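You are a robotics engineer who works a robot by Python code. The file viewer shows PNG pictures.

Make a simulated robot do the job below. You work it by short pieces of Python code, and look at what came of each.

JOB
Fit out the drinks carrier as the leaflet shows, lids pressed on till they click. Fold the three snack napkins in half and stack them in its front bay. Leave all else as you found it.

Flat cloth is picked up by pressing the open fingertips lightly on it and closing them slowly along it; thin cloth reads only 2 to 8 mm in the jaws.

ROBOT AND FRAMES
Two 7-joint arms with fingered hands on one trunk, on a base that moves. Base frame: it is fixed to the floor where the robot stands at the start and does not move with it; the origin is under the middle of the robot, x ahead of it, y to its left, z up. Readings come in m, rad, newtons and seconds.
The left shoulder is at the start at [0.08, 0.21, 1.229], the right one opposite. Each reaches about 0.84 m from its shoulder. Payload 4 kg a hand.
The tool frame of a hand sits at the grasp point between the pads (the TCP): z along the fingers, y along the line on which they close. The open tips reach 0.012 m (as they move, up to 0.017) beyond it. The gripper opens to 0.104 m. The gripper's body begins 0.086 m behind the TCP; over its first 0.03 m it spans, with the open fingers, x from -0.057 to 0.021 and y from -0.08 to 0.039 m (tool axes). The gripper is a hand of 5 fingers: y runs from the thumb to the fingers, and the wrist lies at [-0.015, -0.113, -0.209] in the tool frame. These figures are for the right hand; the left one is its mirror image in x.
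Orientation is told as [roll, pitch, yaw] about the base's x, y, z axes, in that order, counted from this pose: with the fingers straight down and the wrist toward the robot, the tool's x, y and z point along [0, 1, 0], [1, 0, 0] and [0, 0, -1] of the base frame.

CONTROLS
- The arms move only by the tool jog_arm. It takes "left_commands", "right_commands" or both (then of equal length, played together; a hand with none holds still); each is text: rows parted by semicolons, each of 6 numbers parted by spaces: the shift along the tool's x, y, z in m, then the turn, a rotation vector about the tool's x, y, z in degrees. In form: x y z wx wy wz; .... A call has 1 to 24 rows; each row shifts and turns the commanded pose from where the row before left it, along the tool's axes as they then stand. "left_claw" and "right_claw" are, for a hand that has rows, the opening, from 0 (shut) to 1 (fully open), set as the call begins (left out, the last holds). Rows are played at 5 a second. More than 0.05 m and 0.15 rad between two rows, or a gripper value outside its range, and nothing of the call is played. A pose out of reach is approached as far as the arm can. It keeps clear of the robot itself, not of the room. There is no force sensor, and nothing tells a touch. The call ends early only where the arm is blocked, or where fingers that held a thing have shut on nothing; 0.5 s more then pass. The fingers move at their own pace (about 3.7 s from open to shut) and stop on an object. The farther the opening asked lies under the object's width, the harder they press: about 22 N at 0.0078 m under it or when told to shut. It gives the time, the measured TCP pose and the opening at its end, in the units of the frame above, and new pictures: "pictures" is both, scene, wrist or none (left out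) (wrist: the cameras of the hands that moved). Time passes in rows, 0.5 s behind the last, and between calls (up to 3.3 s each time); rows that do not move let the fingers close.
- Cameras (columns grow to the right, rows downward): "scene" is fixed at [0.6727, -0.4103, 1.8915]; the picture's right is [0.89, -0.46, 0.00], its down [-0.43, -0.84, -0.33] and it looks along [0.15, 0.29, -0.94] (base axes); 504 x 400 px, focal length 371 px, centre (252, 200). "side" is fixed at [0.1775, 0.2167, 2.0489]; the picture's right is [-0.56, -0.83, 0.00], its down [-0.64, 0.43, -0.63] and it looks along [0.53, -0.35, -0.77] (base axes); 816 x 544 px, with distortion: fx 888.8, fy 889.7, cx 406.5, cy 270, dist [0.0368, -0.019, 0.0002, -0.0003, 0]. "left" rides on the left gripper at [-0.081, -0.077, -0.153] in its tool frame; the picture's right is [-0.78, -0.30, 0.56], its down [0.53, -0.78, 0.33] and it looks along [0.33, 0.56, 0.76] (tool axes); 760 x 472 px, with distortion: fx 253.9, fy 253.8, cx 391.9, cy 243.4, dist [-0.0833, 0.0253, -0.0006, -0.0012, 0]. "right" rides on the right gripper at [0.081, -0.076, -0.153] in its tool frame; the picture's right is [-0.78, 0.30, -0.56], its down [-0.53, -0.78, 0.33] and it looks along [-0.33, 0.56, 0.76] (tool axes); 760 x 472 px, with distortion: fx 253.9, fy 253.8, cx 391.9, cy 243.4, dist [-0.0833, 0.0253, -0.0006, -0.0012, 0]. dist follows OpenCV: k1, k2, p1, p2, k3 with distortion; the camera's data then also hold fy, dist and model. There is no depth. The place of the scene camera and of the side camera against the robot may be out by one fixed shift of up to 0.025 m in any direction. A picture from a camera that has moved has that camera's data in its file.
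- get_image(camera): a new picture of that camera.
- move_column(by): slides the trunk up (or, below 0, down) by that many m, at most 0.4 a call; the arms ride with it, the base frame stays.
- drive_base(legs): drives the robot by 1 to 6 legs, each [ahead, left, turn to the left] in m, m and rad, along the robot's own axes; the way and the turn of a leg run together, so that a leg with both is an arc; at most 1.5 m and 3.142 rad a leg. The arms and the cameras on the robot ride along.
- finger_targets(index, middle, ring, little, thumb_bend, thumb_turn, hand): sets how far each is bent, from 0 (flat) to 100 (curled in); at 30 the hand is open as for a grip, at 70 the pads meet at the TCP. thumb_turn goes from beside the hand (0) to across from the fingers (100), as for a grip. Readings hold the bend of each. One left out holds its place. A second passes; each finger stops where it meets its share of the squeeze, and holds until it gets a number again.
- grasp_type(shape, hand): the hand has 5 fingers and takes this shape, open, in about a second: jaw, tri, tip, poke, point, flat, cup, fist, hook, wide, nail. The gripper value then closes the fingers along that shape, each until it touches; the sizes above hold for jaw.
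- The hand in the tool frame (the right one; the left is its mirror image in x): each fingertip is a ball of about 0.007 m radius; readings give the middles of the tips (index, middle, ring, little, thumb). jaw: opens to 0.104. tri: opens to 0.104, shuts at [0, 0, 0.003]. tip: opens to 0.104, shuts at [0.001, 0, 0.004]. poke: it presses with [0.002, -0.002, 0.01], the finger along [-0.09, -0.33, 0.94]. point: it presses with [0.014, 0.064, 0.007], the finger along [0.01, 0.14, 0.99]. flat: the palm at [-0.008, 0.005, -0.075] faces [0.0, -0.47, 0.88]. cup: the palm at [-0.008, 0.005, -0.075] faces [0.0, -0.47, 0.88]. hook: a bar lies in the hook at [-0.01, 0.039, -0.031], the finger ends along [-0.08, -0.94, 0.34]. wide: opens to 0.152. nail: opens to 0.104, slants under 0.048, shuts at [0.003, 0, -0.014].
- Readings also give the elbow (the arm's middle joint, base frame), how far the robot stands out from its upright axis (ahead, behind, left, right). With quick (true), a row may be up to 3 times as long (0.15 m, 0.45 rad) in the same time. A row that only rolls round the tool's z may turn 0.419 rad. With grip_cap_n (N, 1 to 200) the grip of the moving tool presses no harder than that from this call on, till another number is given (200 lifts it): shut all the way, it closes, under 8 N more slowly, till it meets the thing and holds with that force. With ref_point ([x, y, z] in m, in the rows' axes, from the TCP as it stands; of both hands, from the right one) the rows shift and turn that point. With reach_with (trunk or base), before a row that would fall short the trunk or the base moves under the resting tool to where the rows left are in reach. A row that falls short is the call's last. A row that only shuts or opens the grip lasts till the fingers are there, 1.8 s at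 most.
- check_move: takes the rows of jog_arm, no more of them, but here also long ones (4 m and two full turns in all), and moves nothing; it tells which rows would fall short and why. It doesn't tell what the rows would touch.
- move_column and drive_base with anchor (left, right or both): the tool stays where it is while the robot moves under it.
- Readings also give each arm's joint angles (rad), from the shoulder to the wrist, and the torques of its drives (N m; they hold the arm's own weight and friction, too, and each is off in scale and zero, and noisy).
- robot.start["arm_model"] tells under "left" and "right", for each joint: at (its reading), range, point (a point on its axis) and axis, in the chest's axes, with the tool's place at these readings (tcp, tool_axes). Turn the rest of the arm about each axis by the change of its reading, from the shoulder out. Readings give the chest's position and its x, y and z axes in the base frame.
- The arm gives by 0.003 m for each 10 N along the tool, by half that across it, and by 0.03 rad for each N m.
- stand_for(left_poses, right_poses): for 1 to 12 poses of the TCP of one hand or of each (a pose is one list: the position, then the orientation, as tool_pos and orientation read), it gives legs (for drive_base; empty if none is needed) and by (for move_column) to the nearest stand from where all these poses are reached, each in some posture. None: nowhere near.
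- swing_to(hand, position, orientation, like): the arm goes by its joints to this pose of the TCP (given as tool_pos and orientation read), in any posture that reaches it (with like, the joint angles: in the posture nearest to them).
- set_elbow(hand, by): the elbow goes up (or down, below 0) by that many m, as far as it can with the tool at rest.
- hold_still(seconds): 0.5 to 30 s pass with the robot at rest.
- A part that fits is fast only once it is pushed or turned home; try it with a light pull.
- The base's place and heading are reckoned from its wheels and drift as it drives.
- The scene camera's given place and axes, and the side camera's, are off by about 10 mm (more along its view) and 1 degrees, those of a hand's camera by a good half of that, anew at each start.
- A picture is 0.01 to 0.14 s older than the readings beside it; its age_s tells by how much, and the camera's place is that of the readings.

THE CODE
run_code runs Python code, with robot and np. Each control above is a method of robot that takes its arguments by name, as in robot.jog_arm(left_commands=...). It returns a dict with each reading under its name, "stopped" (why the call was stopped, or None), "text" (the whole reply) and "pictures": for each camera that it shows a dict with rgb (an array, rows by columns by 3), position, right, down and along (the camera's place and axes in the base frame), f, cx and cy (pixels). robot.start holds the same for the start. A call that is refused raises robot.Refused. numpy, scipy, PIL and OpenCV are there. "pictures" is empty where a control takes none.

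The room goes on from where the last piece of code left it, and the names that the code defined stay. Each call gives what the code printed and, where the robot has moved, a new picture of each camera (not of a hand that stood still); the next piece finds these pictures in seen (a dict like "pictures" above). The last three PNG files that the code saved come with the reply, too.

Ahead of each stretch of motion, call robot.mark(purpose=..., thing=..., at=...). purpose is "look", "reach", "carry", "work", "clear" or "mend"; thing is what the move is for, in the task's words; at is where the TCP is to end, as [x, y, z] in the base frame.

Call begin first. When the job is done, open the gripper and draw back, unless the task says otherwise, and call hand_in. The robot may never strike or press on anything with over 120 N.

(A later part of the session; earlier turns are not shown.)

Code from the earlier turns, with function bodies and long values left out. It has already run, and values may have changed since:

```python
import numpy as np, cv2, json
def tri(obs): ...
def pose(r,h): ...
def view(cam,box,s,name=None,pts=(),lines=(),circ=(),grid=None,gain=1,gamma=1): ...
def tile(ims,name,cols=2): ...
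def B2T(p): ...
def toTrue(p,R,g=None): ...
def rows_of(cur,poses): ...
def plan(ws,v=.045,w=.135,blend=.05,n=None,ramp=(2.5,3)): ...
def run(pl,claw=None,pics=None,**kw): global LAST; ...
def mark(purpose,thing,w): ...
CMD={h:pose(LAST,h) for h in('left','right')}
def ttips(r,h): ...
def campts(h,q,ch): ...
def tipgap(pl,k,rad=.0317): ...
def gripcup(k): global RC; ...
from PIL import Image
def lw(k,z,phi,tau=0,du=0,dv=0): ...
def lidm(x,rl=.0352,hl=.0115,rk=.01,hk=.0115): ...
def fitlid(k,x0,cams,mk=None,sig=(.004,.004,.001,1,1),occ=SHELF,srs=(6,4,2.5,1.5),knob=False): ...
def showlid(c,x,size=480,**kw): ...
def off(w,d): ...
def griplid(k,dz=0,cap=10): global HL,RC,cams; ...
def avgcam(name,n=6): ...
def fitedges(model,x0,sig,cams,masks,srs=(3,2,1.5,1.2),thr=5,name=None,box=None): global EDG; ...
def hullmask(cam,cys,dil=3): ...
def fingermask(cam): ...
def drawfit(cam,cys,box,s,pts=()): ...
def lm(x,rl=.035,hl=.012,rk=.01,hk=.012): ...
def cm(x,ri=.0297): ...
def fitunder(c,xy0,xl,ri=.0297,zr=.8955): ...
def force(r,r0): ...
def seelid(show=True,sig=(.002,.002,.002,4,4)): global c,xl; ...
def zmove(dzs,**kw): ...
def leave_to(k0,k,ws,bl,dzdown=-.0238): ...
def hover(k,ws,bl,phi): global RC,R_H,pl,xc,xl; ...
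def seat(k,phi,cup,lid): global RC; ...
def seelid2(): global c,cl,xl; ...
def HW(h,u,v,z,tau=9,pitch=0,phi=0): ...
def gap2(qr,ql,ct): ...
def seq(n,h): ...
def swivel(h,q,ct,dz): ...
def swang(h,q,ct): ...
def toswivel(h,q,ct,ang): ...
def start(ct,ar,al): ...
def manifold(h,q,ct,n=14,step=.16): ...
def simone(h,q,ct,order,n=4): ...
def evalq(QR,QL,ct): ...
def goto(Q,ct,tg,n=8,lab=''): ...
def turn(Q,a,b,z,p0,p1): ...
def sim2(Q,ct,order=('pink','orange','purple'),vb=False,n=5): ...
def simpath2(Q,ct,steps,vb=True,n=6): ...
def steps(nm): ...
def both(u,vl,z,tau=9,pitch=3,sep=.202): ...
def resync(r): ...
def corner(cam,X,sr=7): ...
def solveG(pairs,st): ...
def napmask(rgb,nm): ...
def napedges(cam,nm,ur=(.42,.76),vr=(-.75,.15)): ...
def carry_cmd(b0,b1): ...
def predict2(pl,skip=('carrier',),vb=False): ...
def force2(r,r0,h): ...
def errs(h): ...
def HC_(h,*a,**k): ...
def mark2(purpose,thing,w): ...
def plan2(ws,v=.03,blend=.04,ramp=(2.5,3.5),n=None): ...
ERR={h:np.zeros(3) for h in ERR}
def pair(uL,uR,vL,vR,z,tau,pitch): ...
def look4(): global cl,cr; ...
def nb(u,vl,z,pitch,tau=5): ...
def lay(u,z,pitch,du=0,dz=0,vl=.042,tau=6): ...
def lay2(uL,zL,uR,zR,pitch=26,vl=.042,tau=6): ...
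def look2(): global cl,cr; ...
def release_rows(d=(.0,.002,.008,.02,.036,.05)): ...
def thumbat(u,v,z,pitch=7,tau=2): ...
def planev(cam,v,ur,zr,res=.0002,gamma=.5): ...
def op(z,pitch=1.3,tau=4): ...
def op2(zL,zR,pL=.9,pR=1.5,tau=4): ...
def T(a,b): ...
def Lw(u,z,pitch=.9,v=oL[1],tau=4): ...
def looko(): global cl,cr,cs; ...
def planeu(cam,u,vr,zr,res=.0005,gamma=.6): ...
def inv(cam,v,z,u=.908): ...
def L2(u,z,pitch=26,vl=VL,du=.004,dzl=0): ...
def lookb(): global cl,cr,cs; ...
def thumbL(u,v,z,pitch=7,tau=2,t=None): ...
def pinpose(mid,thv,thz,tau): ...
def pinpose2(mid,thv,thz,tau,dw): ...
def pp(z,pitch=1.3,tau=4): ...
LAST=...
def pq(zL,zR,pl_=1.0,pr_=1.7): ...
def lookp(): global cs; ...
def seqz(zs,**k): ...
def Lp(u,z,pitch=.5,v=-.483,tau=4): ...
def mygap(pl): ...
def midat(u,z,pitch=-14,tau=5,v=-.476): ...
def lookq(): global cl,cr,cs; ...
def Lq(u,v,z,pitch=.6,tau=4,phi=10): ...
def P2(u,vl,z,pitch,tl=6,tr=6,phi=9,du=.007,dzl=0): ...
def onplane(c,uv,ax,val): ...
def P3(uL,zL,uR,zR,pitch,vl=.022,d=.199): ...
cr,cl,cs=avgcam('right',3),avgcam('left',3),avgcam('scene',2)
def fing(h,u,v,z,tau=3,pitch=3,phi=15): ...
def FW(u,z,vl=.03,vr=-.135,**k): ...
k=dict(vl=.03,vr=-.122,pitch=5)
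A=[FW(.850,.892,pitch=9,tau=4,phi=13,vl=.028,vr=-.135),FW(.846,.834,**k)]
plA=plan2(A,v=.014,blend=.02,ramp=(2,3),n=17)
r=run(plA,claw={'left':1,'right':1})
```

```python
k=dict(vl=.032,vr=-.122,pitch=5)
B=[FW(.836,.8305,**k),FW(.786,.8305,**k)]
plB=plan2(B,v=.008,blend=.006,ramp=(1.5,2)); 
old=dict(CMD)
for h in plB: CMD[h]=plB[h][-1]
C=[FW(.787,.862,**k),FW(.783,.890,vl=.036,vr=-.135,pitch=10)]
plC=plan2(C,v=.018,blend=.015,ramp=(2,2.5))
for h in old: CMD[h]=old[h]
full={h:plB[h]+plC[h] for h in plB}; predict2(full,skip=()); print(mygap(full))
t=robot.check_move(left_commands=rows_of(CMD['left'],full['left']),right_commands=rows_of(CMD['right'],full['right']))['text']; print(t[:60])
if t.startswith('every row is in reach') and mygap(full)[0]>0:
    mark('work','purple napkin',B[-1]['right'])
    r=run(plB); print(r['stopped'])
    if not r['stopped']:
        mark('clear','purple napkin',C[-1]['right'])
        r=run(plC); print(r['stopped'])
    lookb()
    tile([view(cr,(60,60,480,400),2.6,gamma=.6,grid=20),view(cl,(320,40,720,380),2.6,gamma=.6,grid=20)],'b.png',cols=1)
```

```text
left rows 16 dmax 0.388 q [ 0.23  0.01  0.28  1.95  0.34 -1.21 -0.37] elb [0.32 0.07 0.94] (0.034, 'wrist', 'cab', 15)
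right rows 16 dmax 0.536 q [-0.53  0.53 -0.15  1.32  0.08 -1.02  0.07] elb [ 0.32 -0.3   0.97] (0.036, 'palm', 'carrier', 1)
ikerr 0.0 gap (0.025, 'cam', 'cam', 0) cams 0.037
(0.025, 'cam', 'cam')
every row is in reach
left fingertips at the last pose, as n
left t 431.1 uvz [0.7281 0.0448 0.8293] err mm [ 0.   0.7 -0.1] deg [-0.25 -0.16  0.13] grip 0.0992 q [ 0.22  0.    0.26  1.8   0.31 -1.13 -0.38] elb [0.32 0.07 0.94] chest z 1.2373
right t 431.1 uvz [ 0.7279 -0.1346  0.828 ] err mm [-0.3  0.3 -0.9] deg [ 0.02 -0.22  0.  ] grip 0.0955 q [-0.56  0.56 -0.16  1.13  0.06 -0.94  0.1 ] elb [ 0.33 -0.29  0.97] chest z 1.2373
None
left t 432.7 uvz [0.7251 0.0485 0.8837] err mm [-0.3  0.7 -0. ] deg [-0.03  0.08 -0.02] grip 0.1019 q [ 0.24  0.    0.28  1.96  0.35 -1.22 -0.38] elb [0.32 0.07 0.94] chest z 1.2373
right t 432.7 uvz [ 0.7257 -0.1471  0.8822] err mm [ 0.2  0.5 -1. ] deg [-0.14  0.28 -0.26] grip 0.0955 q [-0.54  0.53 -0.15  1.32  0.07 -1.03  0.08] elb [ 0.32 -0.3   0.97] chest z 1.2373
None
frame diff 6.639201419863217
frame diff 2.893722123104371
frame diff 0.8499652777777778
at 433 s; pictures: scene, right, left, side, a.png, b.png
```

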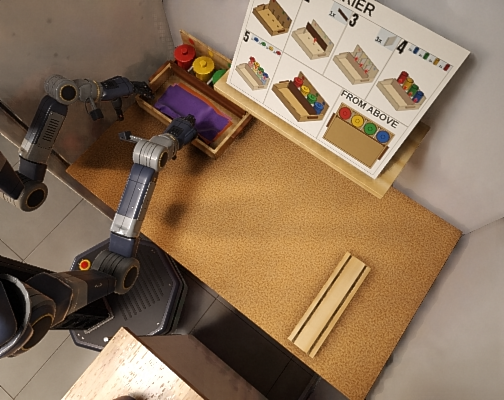

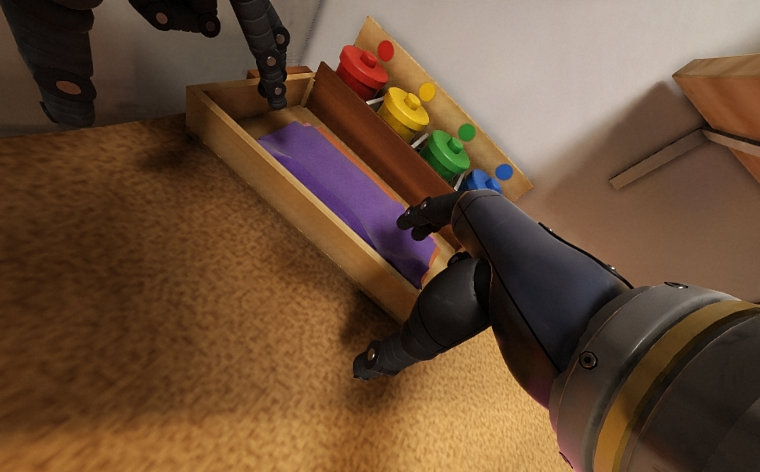

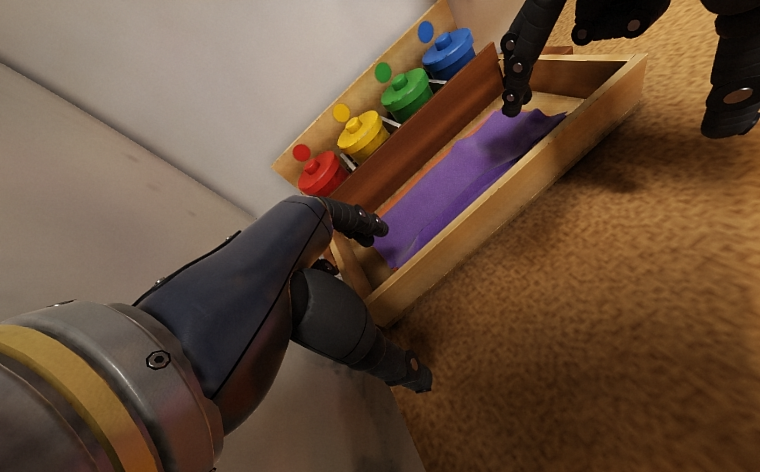

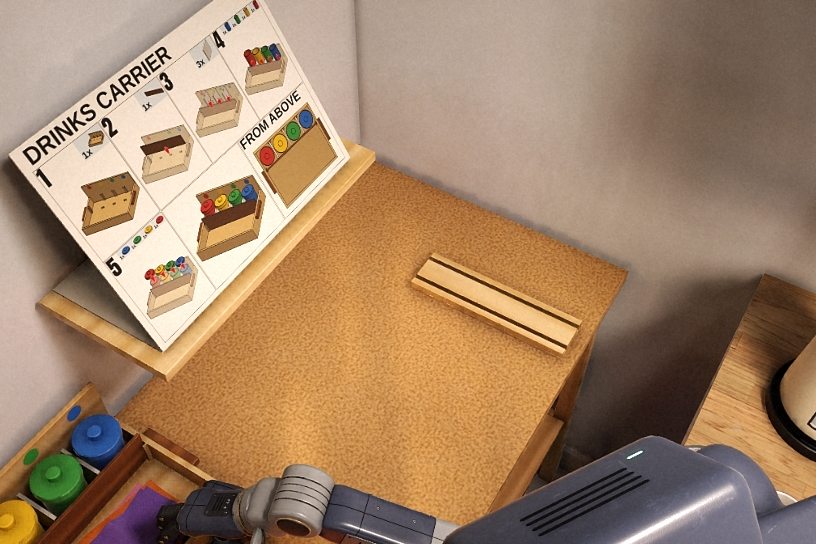

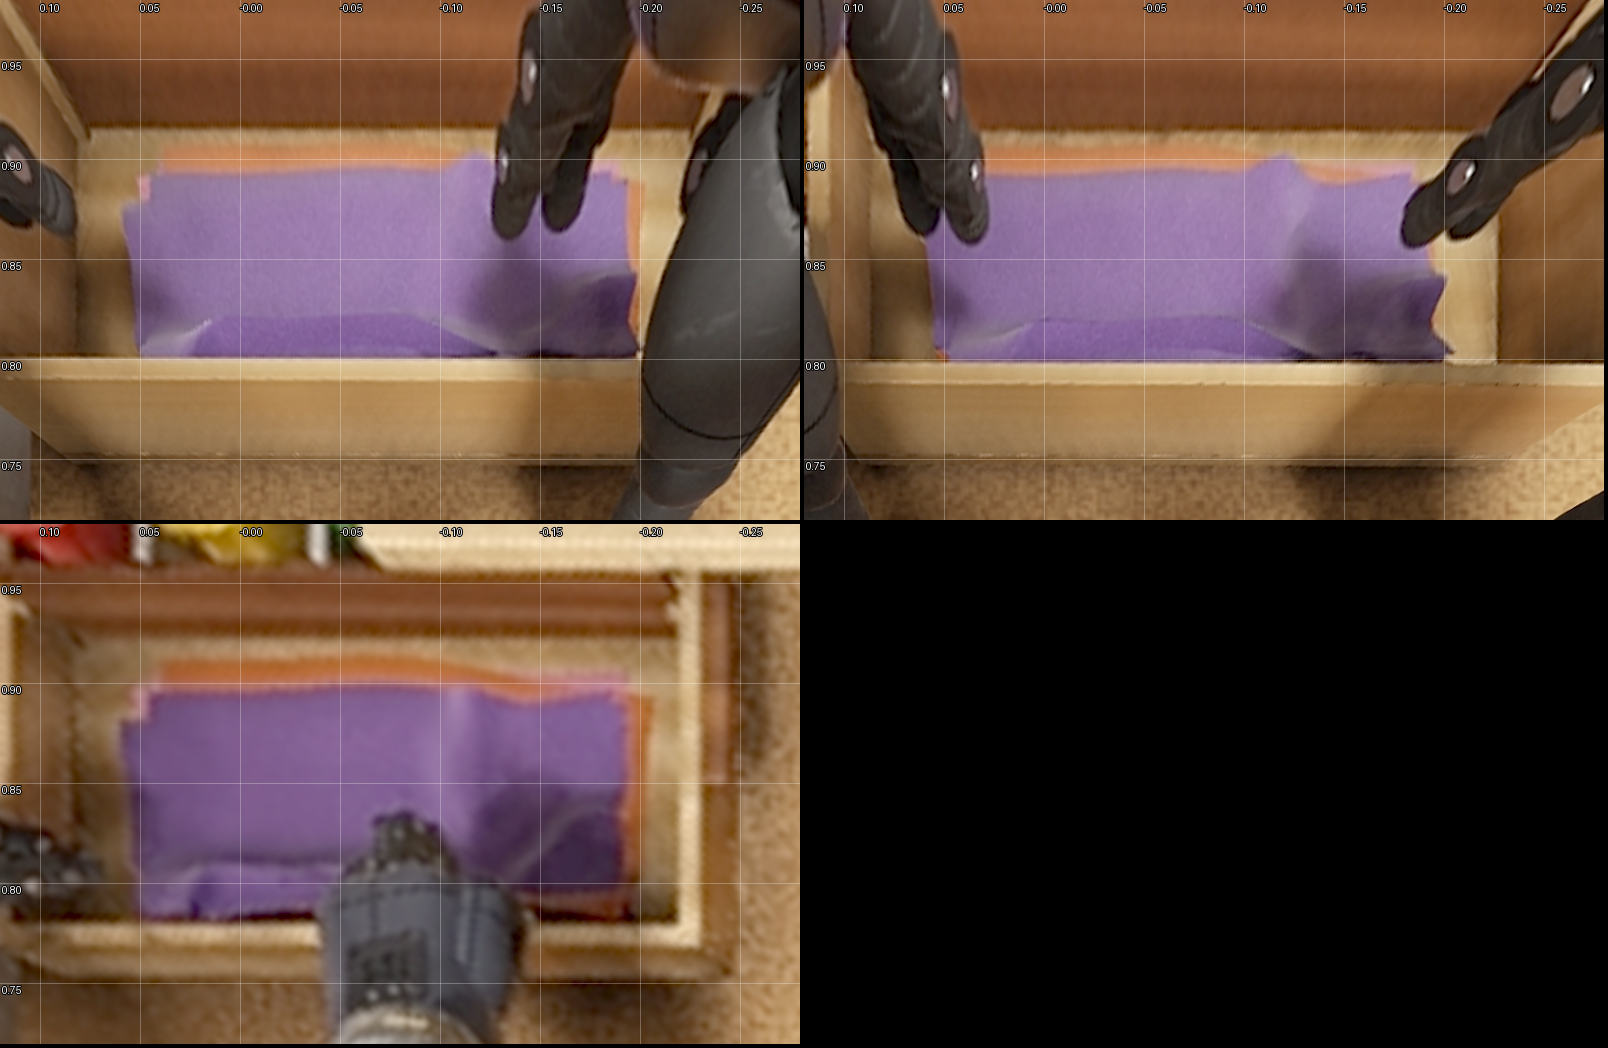

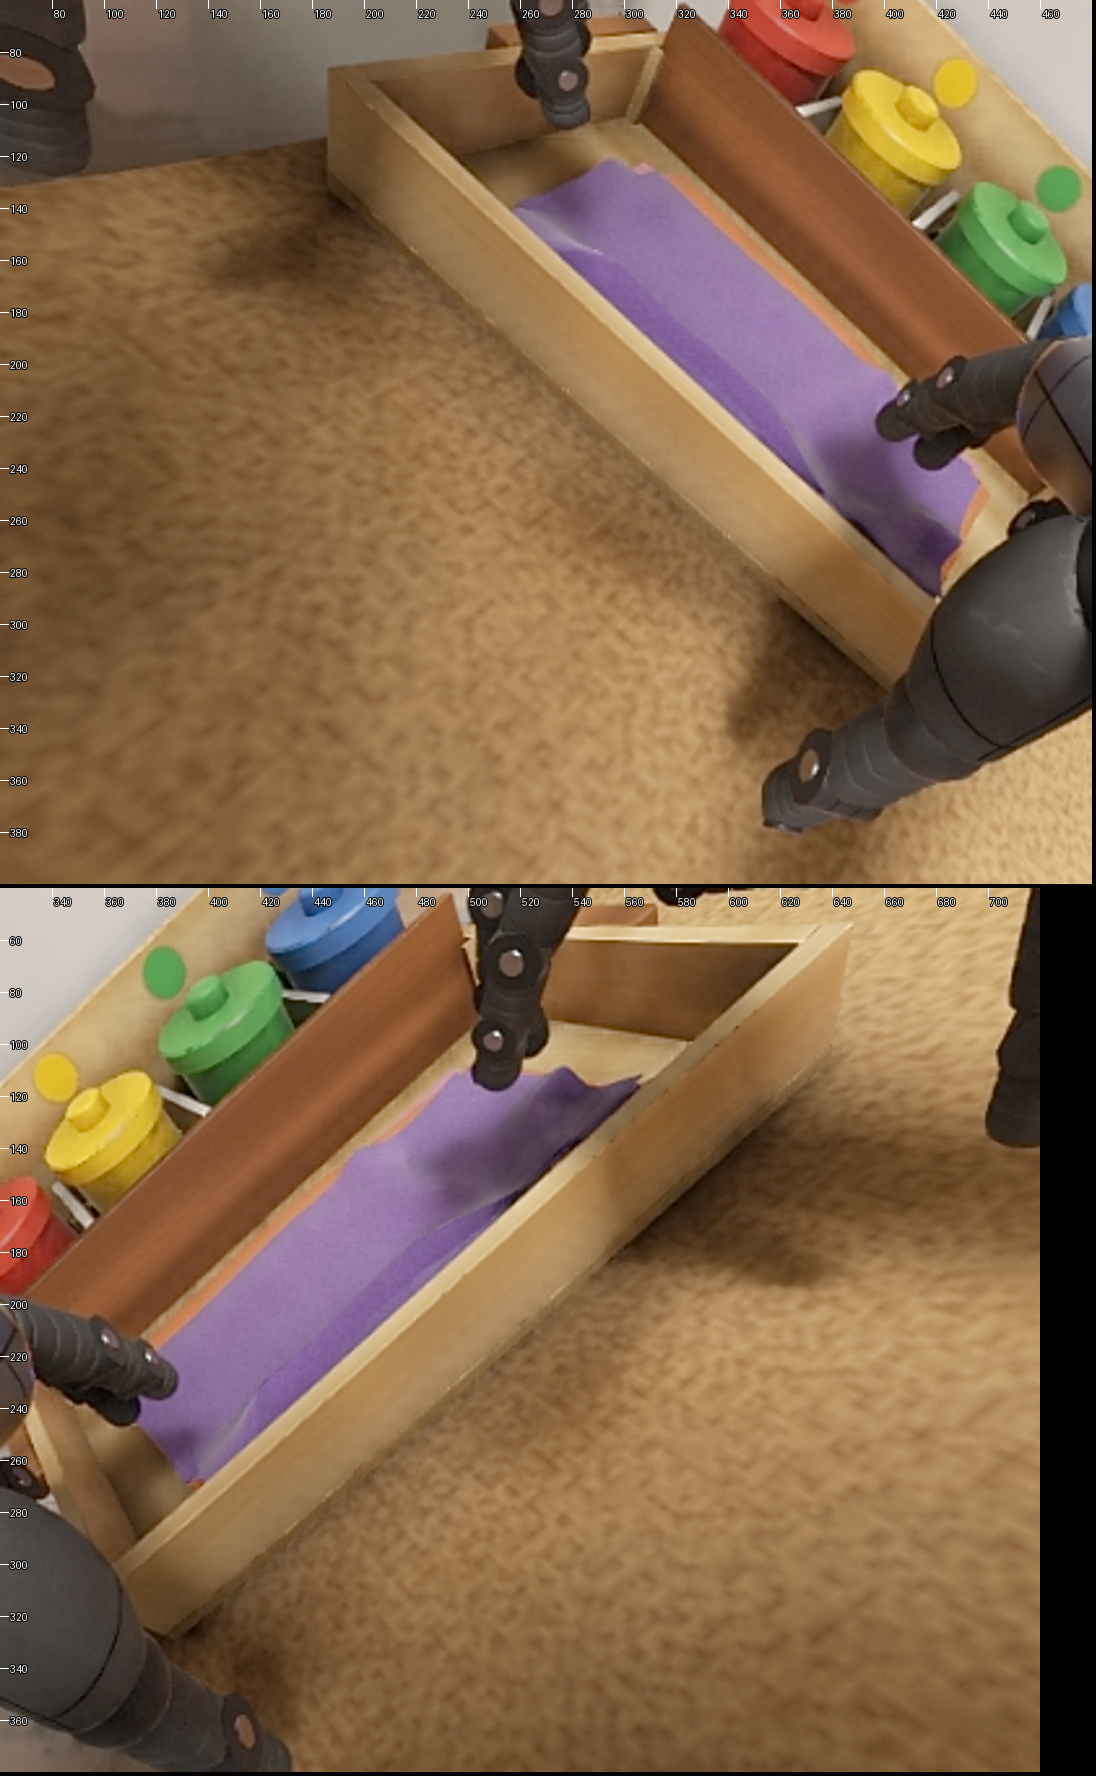

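```python
cr,cl,cs=avgcam('right',6),avgcam('left',6),avgcam('scene',8)
def enh(im):
    a=np.array(im).astype(float); lo,hi=np.percentile(a,2),np.percentile(a,90); return Image.fromarray(np.clip((a-lo)/(hi-lo)*255,0,255).astype('u1'))
tile([view(cr,(245,110,445,300),4.5,gamma=.6,grid=10),view(cl,(370,100,570,290),4.5,gamma=.6,grid=10),view(cs,(145,70,245,150),9,gamma=.6,grid=10)],'b.png',cols=2)
for c in (cr,cl): print(np.round(B2T(c.pos),3))
```

```text
frame diff 4.481051144811181
frame diff 3.7834773639607495
frame diff 0.8233895502645503
[ 0.602 -0.102  1.026]
[0.608 0.003 1.026]
at 436 s; pictures: b.png
```

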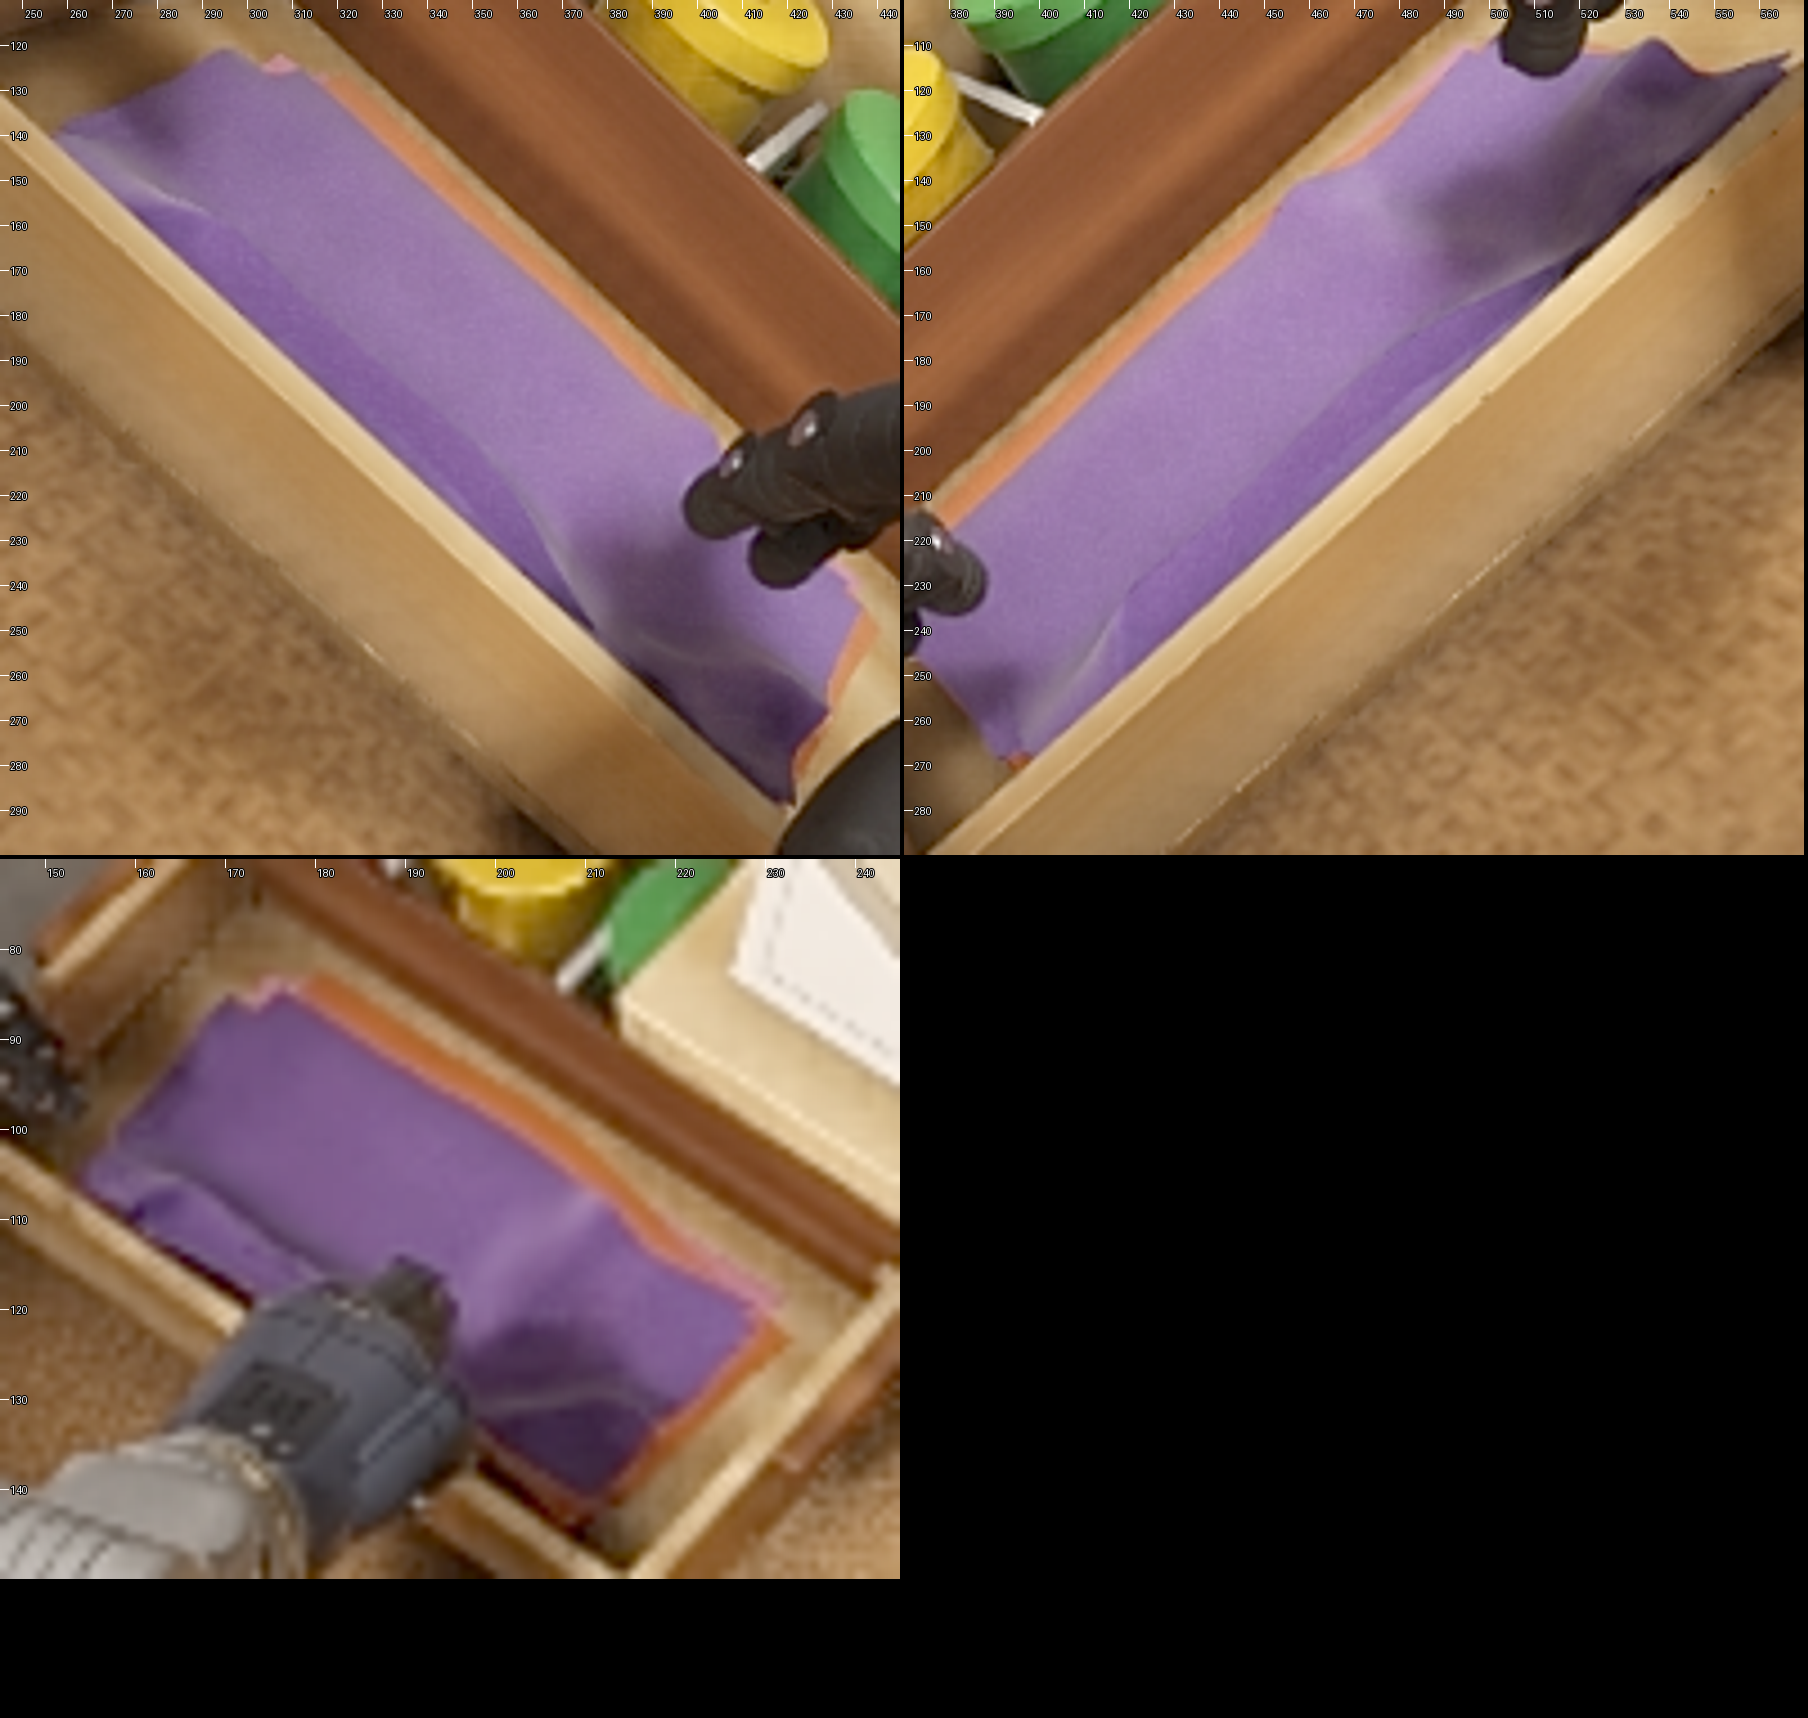

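```python
for n,obs in [('crestL',[(cr,(293,158)),(cl,(420,231)),(cs,(165.5,105.5))]),('crestL2',[(cr,(293,158)),(cl,(420,231))]),('crestR',[(cr,(352,210)),(cl,(480,175))]),('edgeRbump',[(cr,(429,268)),(cl,(537,109)),(cs,(218.5,133))]),('farbump',[(cr,(402,203)),(cl,(457,141)),(cs,(211.5,107))]),('lowL',[(cr,(296,121)),(cs,(170.5,85))]),('topL',[(cr,(311,125)),(cs,(176.5,84))])]:
    X,e=tri([(c,np.array(p,float)) for c,p in obs]); print(n,np.round(B2T(X),3),e)
```

```text
crestL [0.799 0.002 0.838] [ 0.3 -0.3 -0.1  0.3  0.2  1.1]
crestL2 [0.798 0.001 0.838] [ 0.2 -0.2  0.2  0.2]
crestR [ 0.793 -0.08   0.845] [-0.1  0.1 -0.1 -0.1]
edgeRbump [ 0.833 -0.194  0.823] [-0.4  0.4 -0.4 -0.4 -0.   0.1]
farbump [ 0.893 -0.116  0.824] [-0.3  0.3 -0.6 -0.4  0.1  1. ]
lowL [0.885 0.064 0.809] [-0.  -0.1  0.2  0.1]
topL [0.9  0.05 0.81] [-0. -0.  0.  0.]
at 436 s; pictures: none, as the robot has not moved
```

```python
def fj(u,v,z,tau=4,pitch=5,phi=4):
    p,R=HW('left',u,v,z,tau,pitch,phi); return p-R@np.array([.011,.059,.004])+ERR['left'],R
wsL=[fj(.800,.0,.885,pitch=9,phi=10),fj(.815,-.038,.866,pitch=6),fj(.808,-.04,.850)]
wsR=[HW('right',.715,-.21,.895,5,16,12),HW('right',.685,-.27,.915,5,24,8)]
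pl=plan({'left':wsL,'right':wsR},v=.022,blend=.025,ramp=(2,3)); predict2(pl,skip=(),vb=True); print(mygap(pl))
p,R=fj(.782,-.04,.831)
for t in [[-.006,.059,.003],[.011,.059,.004],[.028,.06,0],[.043,.057,-.019],[0,-.06,.002]]: print(np.round(B2T(p+R@t),3))
```

```text
0 [0.727 0.044 0.884] [ 0.725 -0.153  0.884] 0.1961
1 [0.73  0.031 0.883] [ 0.722 -0.168  0.887] 0.1989
2 [0.735 0.015 0.882] [ 0.719 -0.188  0.891] 0.2031
3 [ 0.74  -0.002  0.879] [ 0.714 -0.207  0.895] 0.2078
4 [ 0.745 -0.017  0.875] [ 0.707 -0.226  0.9  ] 0.2133
5 [ 0.75  -0.033  0.869] [ 0.698 -0.243  0.906] 0.2202
6 [ 0.751 -0.044  0.86 ] [ 0.691 -0.258  0.911] 0.2285
7 [ 0.749 -0.047  0.853] [ 0.686 -0.267  0.914] 0.2367
8 [ 0.748 -0.048  0.85 ] [ 0.685 -0.27   0.915] 0.2401
left rows 9 dmax 0.35 q [ 0.    0.11  0.08  1.77 -0.11 -1.15  0.25] elb [0.35 0.07 0.94] (0.039, 'wrist', 'cab', 0)
right rows 9 dmax 0.446 q [-0.31  0.2  -0.04  1.71  0.25 -0.87 -0.15] elb [ 0.23 -0.32  0.94] (0.002, 'elbow', 'counter', 7)
ikerr 0.0 gap (0.049, 'cam', 'cam', 0) cams 0.061
(0.049, 'cam', 'cam')
[ 0.781 -0.058  0.834]
[ 0.782 -0.041  0.831]
[ 0.784 -0.024  0.834]
[ 0.78  -0.007  0.852]
[ 0.663 -0.044  0.824]
at 436 s; pictures: none, as the robot has not moved
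```

```python
for e in [(.715,-.215,.95,5,16,10),(.72,-.225,.94,5,14,8),(.71,-.21,.97,5,22,8)]:
    wsR=[HW('right',.724,-.19,.905,4,12,13),HW('right',*e)]
    pl=plan({'left':wsL,'right':wsR},v=.022,blend=.025,ramp=(2,3)); print(e); predict2(pl,skip=()); print(mygap(pl))
```

```text
(0.715, -0.215, 0.95, 5, 16, 10)
left rows 8 dmax 0.35 q [ 0.01  0.11  0.08  1.77 -0.11 -1.15  0.25] elb [0.35 0.07 0.94] (0.04, 'wrist', 'cab', 0)
right rows 8 dmax 0.447 q [-0.42  0.46 -0.09  1.59  0.13 -1.13  0.02] elb [ 0.3  -0.31  0.96] (0.053, 'elbow', 'counter', 6)
ikerr 0.0 gap (0.035, 'cam', 'cam', 3) cams 0.04
(0.035, 'cam', 'cam')
(0.72, -0.225, 0.94, 5, 14, 8)
left rows 8 dmax 0.35 q [ 0.01  0.11  0.08  1.77 -0.11 -1.15  0.25] elb [0.35 0.07 0.94] (0.04, 'wrist', 'cab', 0)
right rows 8 dmax 0.447 q [-0.41  0.48 -0.08  1.55  0.11 -1.14  0.04] elb [ 0.31 -0.31  0.96] (0.057, 'elbow', 'counter', 6)
ikerr 0.0 gap (0.034, 'cam', 'cam', 3) cams 0.039
(0.034, 'cam', 'cam')
(0.71, -0.21, 0.97, 5, 22, 8)
left rows 8 dmax 0.35 q [ 0.01  0.11  0.08  1.77 -0.11 -1.15  0.25] elb [0.35 0.07 0.94] (0.04, 'wrist', 'cab', 0)
right rows 8 dmax 0.447 q [-0.45  0.4  -0.09  1.69  0.05 -1.06  0.09] elb [ 0.29 -0.31  0.95] (0.04, 'elbow', 'counter', 7)
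ikerr 0.0 gap (0.041, 'cam', 'cam', 3) cams 0.044
(0.041, 'cam', 'cam')
at 436 s; pictures: none, as the robot has not moved
```

```python
wsR=[HW('right',.724,-.19,.905,4,12,13),HW('right',.715,-.215,.95,5,16,10)]
wsL=[fj(.800,.0,.885,pitch=9,phi=10),fj(.816,-.038,.868,pitch=6),fj(.813,-.04,.856)]
mark('reach','purple napkin',wsL[-1])
r=robot.grasp_type(shape='jaw',hand='left'); LAST=r; print(r['stopped']); print(np.round(B2T(ttips(LAST,'left')),3), np.round(B2T(toTrue(*pose(LAST,'left'))[0]),4), np.round(B2T(toTrue(*CMD['left'])[0]),4))
pl=plan({'left':wsL,'right':wsR},v=.022,blend=.025,ramp=(2,3)); print(mygap(pl))
if not r['stopped']:
    r=run(pl); print(r['stopped']); print(np.round(B2T(ttips(LAST,'left')),3))
    lookb()
```

```text
None
[[0.78  0.028 0.89 ]
 [0.785 0.044 0.889]
 [0.784 0.063 0.889]
 [0.779 0.08  0.904]
 [0.669 0.063 0.872]] [0.725  0.0484 0.8835] [0.7254 0.0477 0.8837]
(0.037, 'cam', 'cam')
left t 439.1 uvz [ 0.7522 -0.0472  0.8555] err mm [-0.8  0.4 -0.5] deg [-0.17  0.01  0.16] grip 0.1016 q [ 0.01  0.12  0.08  1.78 -0.1  -1.17  0.24] elb [0.35 0.07 0.94] chest z 1.2373
right t 439.1 uvz [ 0.7145 -0.2148  0.9491] err mm [-0.5  0.2 -0.9] deg [0.01 0.01 0.16] grip 0.0955 q [-0.42  0.46 -0.09  1.6   0.12 -1.13  0.02] elb [ 0.3  -0.31  0.96] chest z 1.2373
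None
[[ 0.81  -0.057  0.857]
 [ 0.812 -0.04   0.856]
 [ 0.814 -0.023  0.859]
 [ 0.807 -0.007  0.874]
 [ 0.693 -0.044  0.849]]
frame diff 2.835667558727327
frame diff 2.670787801070473
frame diff 0.8243584656084656
at 440 s; pictures: scene, right, left, side, a.png
```

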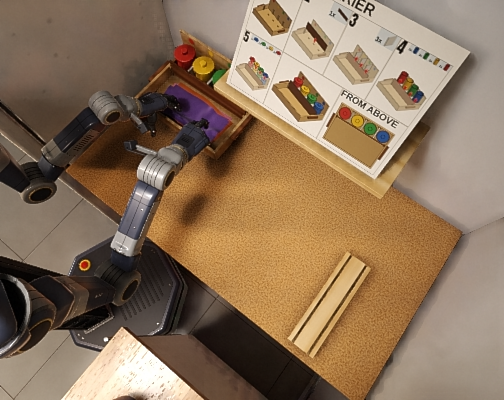

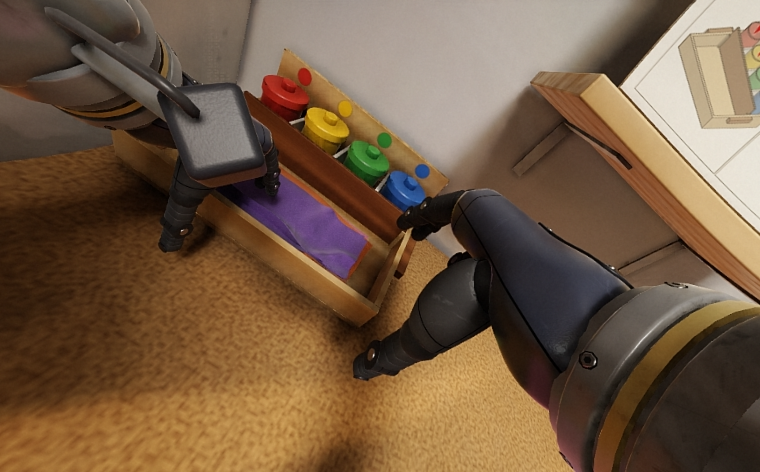

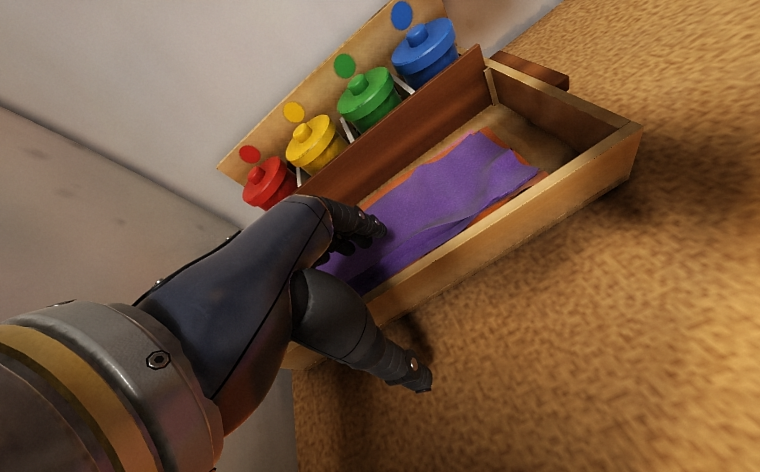

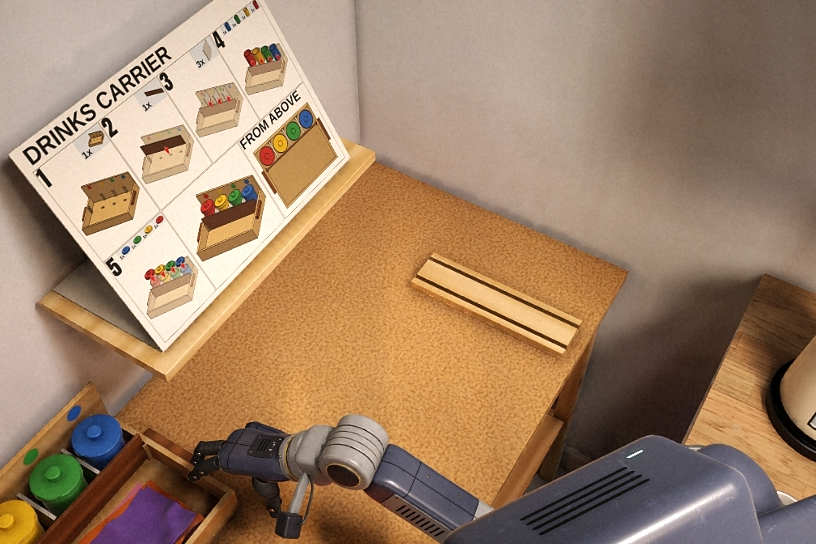

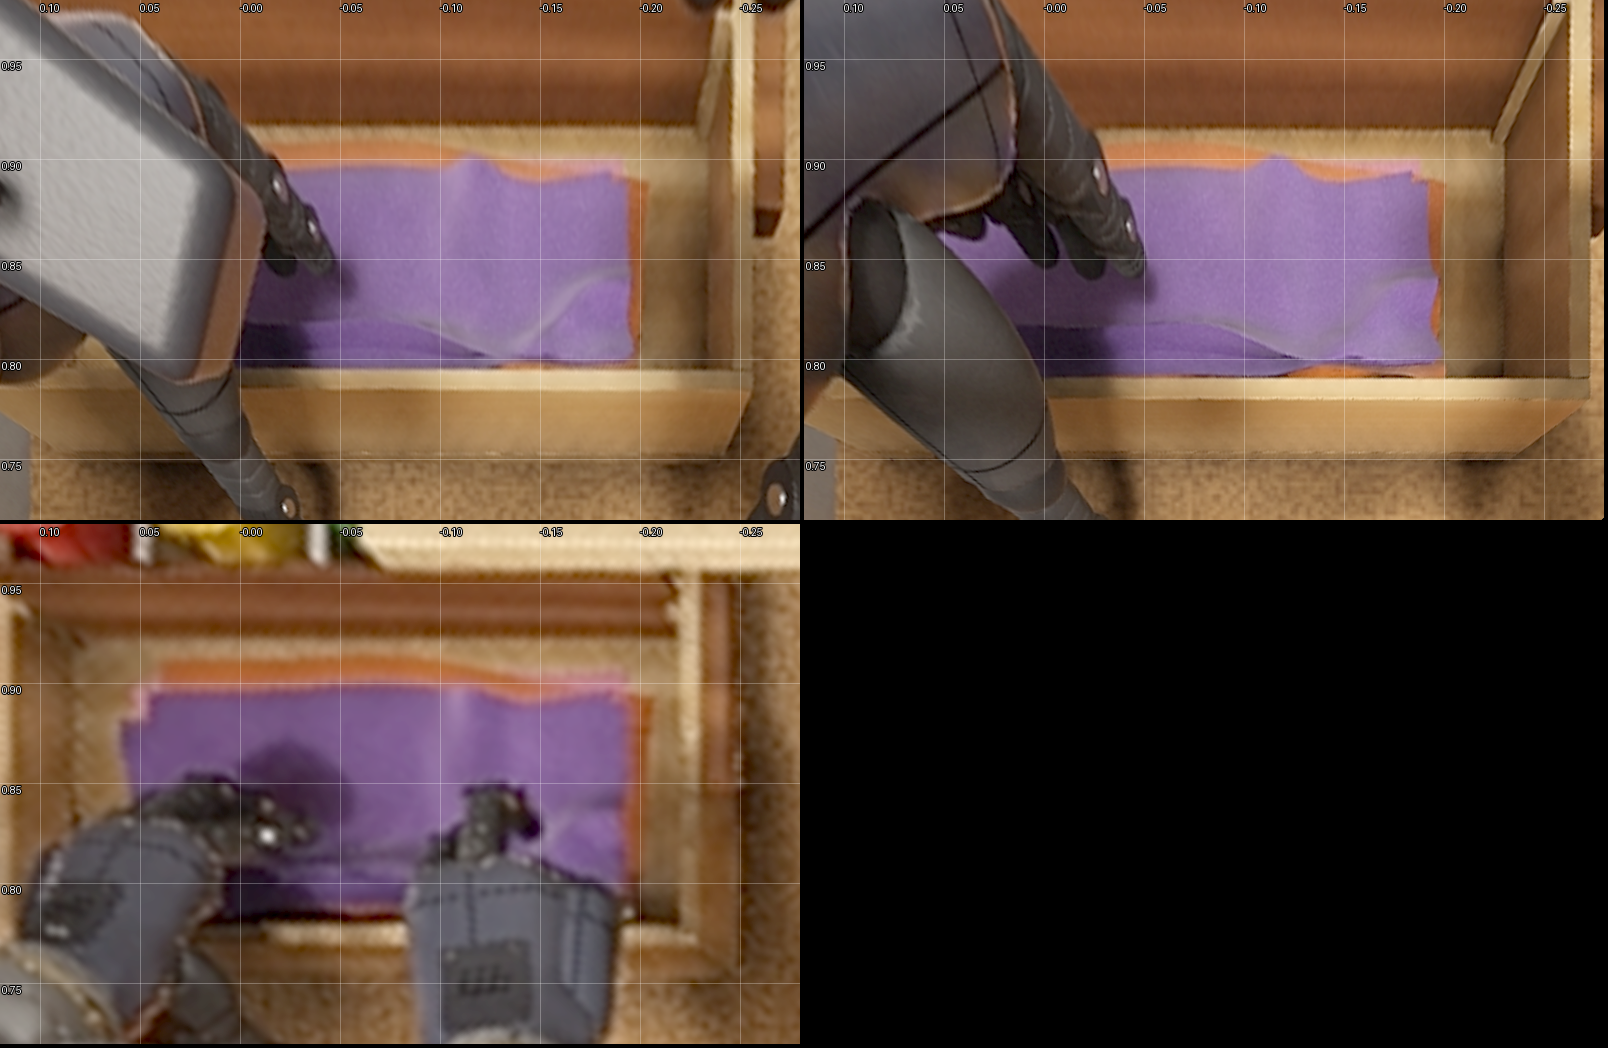

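```python
ws=[fj(.804,-.045,.842),fj(.791,-.046,.833),fj(.784,-.046,.8305)]
pl=plan({'left':ws},v=.006,blend=.006,ramp=(1.5,2))
mark('work','purple napkin',ws[-1])
r=run(pl); print(r['stopped']); print(np.round(B2T(ttips(LAST,'left')),3))
ws=[fj(.786,-.045,.866),fj(.778,-.02,.905,pitch=10,phi=8)]
pl=plan({'left':ws},v=.018,blend=.02,ramp=(2,2.5))
if not r['stopped']:
    mark('clear','purple napkin',ws[-1]); r=run(pl); print(r['stopped'])
lookb()
```

```text
left t 441.6 uvz [ 0.7239 -0.0532  0.8307] err mm [-0.1  0.4  0.2] deg [-0.17 -0.1   0.27] grip 0.1016 q [-0.02  0.01  0.05  1.8  -0.14 -1.09  0.32] elb [0.32 0.08 0.94] chest z 1.2373
None
[[ 0.783 -0.063  0.832]
 [ 0.784 -0.046  0.831]
 [ 0.786 -0.029  0.834]
 [ 0.779 -0.013  0.849]
 [ 0.665 -0.05   0.824]]
left t 443.5 uvz [ 0.717  -0.0232  0.8998] err mm [-1.   0.6 -0.1] deg [-0.04 -0.22 -0.08] grip 0.1016 q [ 0.05 -0.01  0.12  2.03  0.   -1.19  0.09] elb [0.31 0.08 0.94] chest z 1.2373
None
frame diff 1.55096454058876
frame diff 11.311879274457329
frame diff 0.8770039682539682
at 444 s; pictures: scene, left, side, a.png
```

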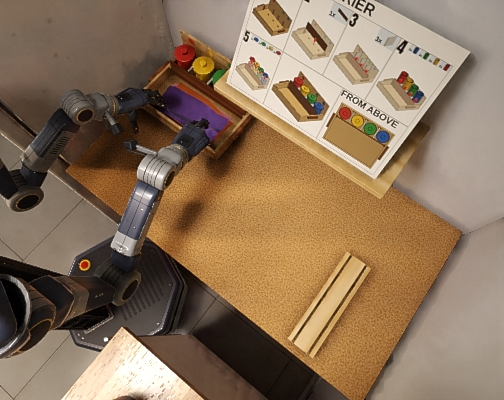

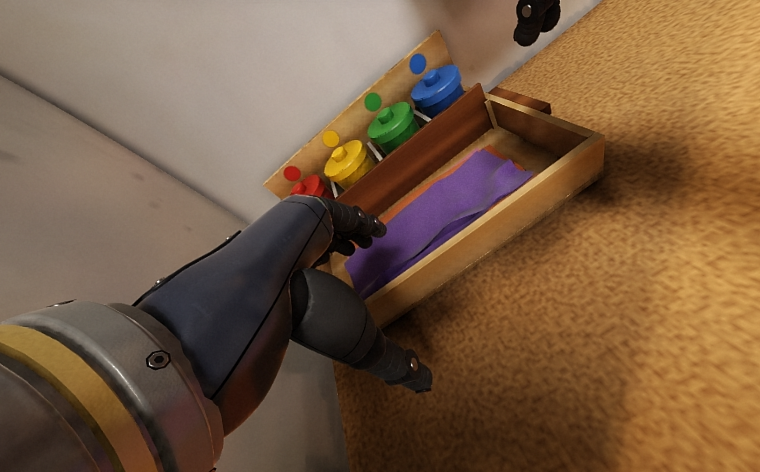

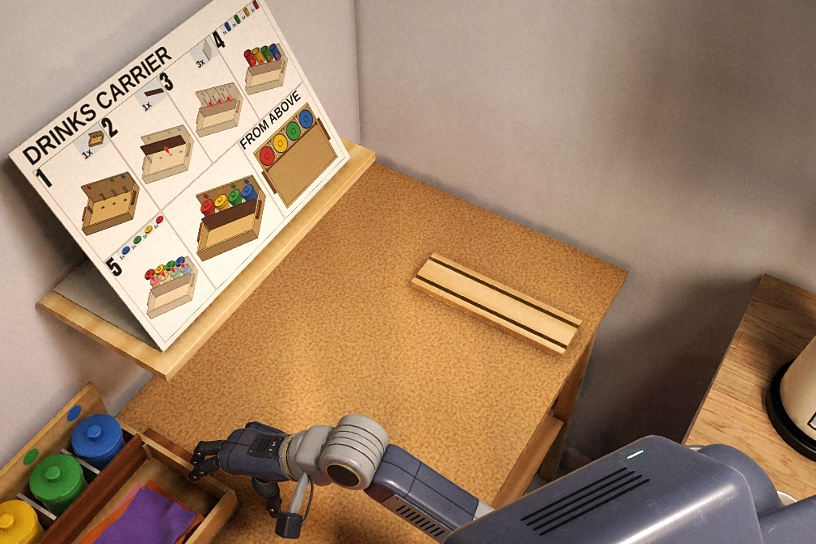

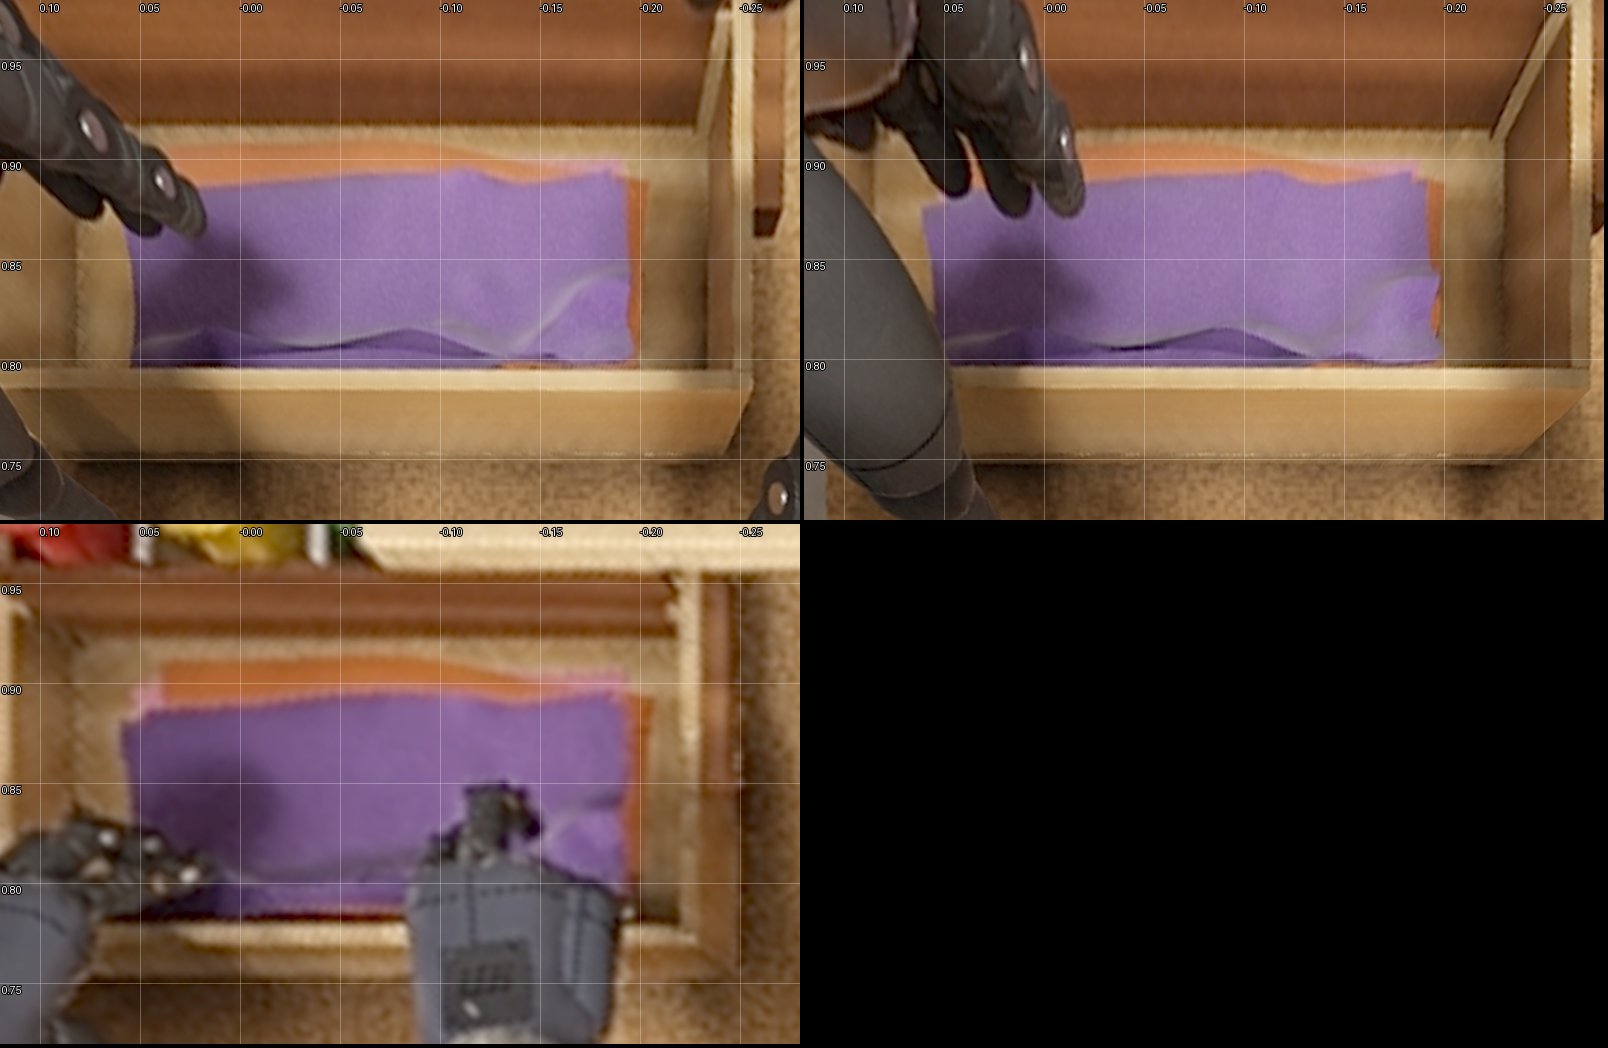

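```python
ws=[HW('left',.695,.0,.955,5,20,10)]
pl=plan({'left':ws},v=.025,blend=.02,ramp=(2,2.5)); predict2(pl,skip=())
print(mygap({'left':pl['left'],'right':[CMD['right']]*len(pl['left'])}))
```

```text
left rows 5 dmax 0.281 q [ 0.1  -0.14  0.17  2.24  0.13 -1.1  -0.01] elb [0.28 0.09 0.94] (0.061, 'elbow', 'cab', 0)
ikerr 0.0 gap (0.04, 'cam', 'cam', 0) cams 0.048
(0.04, 'cam', 'cam')
at 444 s; pictures: none, as the robot has not moved
```

```python
mark('clear','drinks carrier',ws[-1]); r=run(pl); print(r['stopped'])
lookb(); sd=avgcam('side',3)
tile([view(cr,(150,30,470,340),2.6,gamma=.65),view(cl,(230,40,620,360),2.5,gamma=.65),view(cs,(125,20,265,170),5.4,gamma=.65),view(sd,(130,50,360,290),3.4,gamma=1)],'b.png',cols=2)
```

```text
left t 445.3 uvz [0.6946 0.0007 0.9551] err mm [-0.4  0.7  0.1] deg [-0.06  0.05 -0.02] grip 0.1016 q [ 0.1  -0.16  0.18  2.25  0.15 -1.1  -0.02] elb [0.27 0.09 0.94] chest z 1.2373
None
frame diff 3.0171517246506094
frame diff 9.85372621171573
frame diff 0.8868419312169312
frame diff 2.4504667675893885
at 447 s; pictures: scene, left, side, a.png, b.png
```

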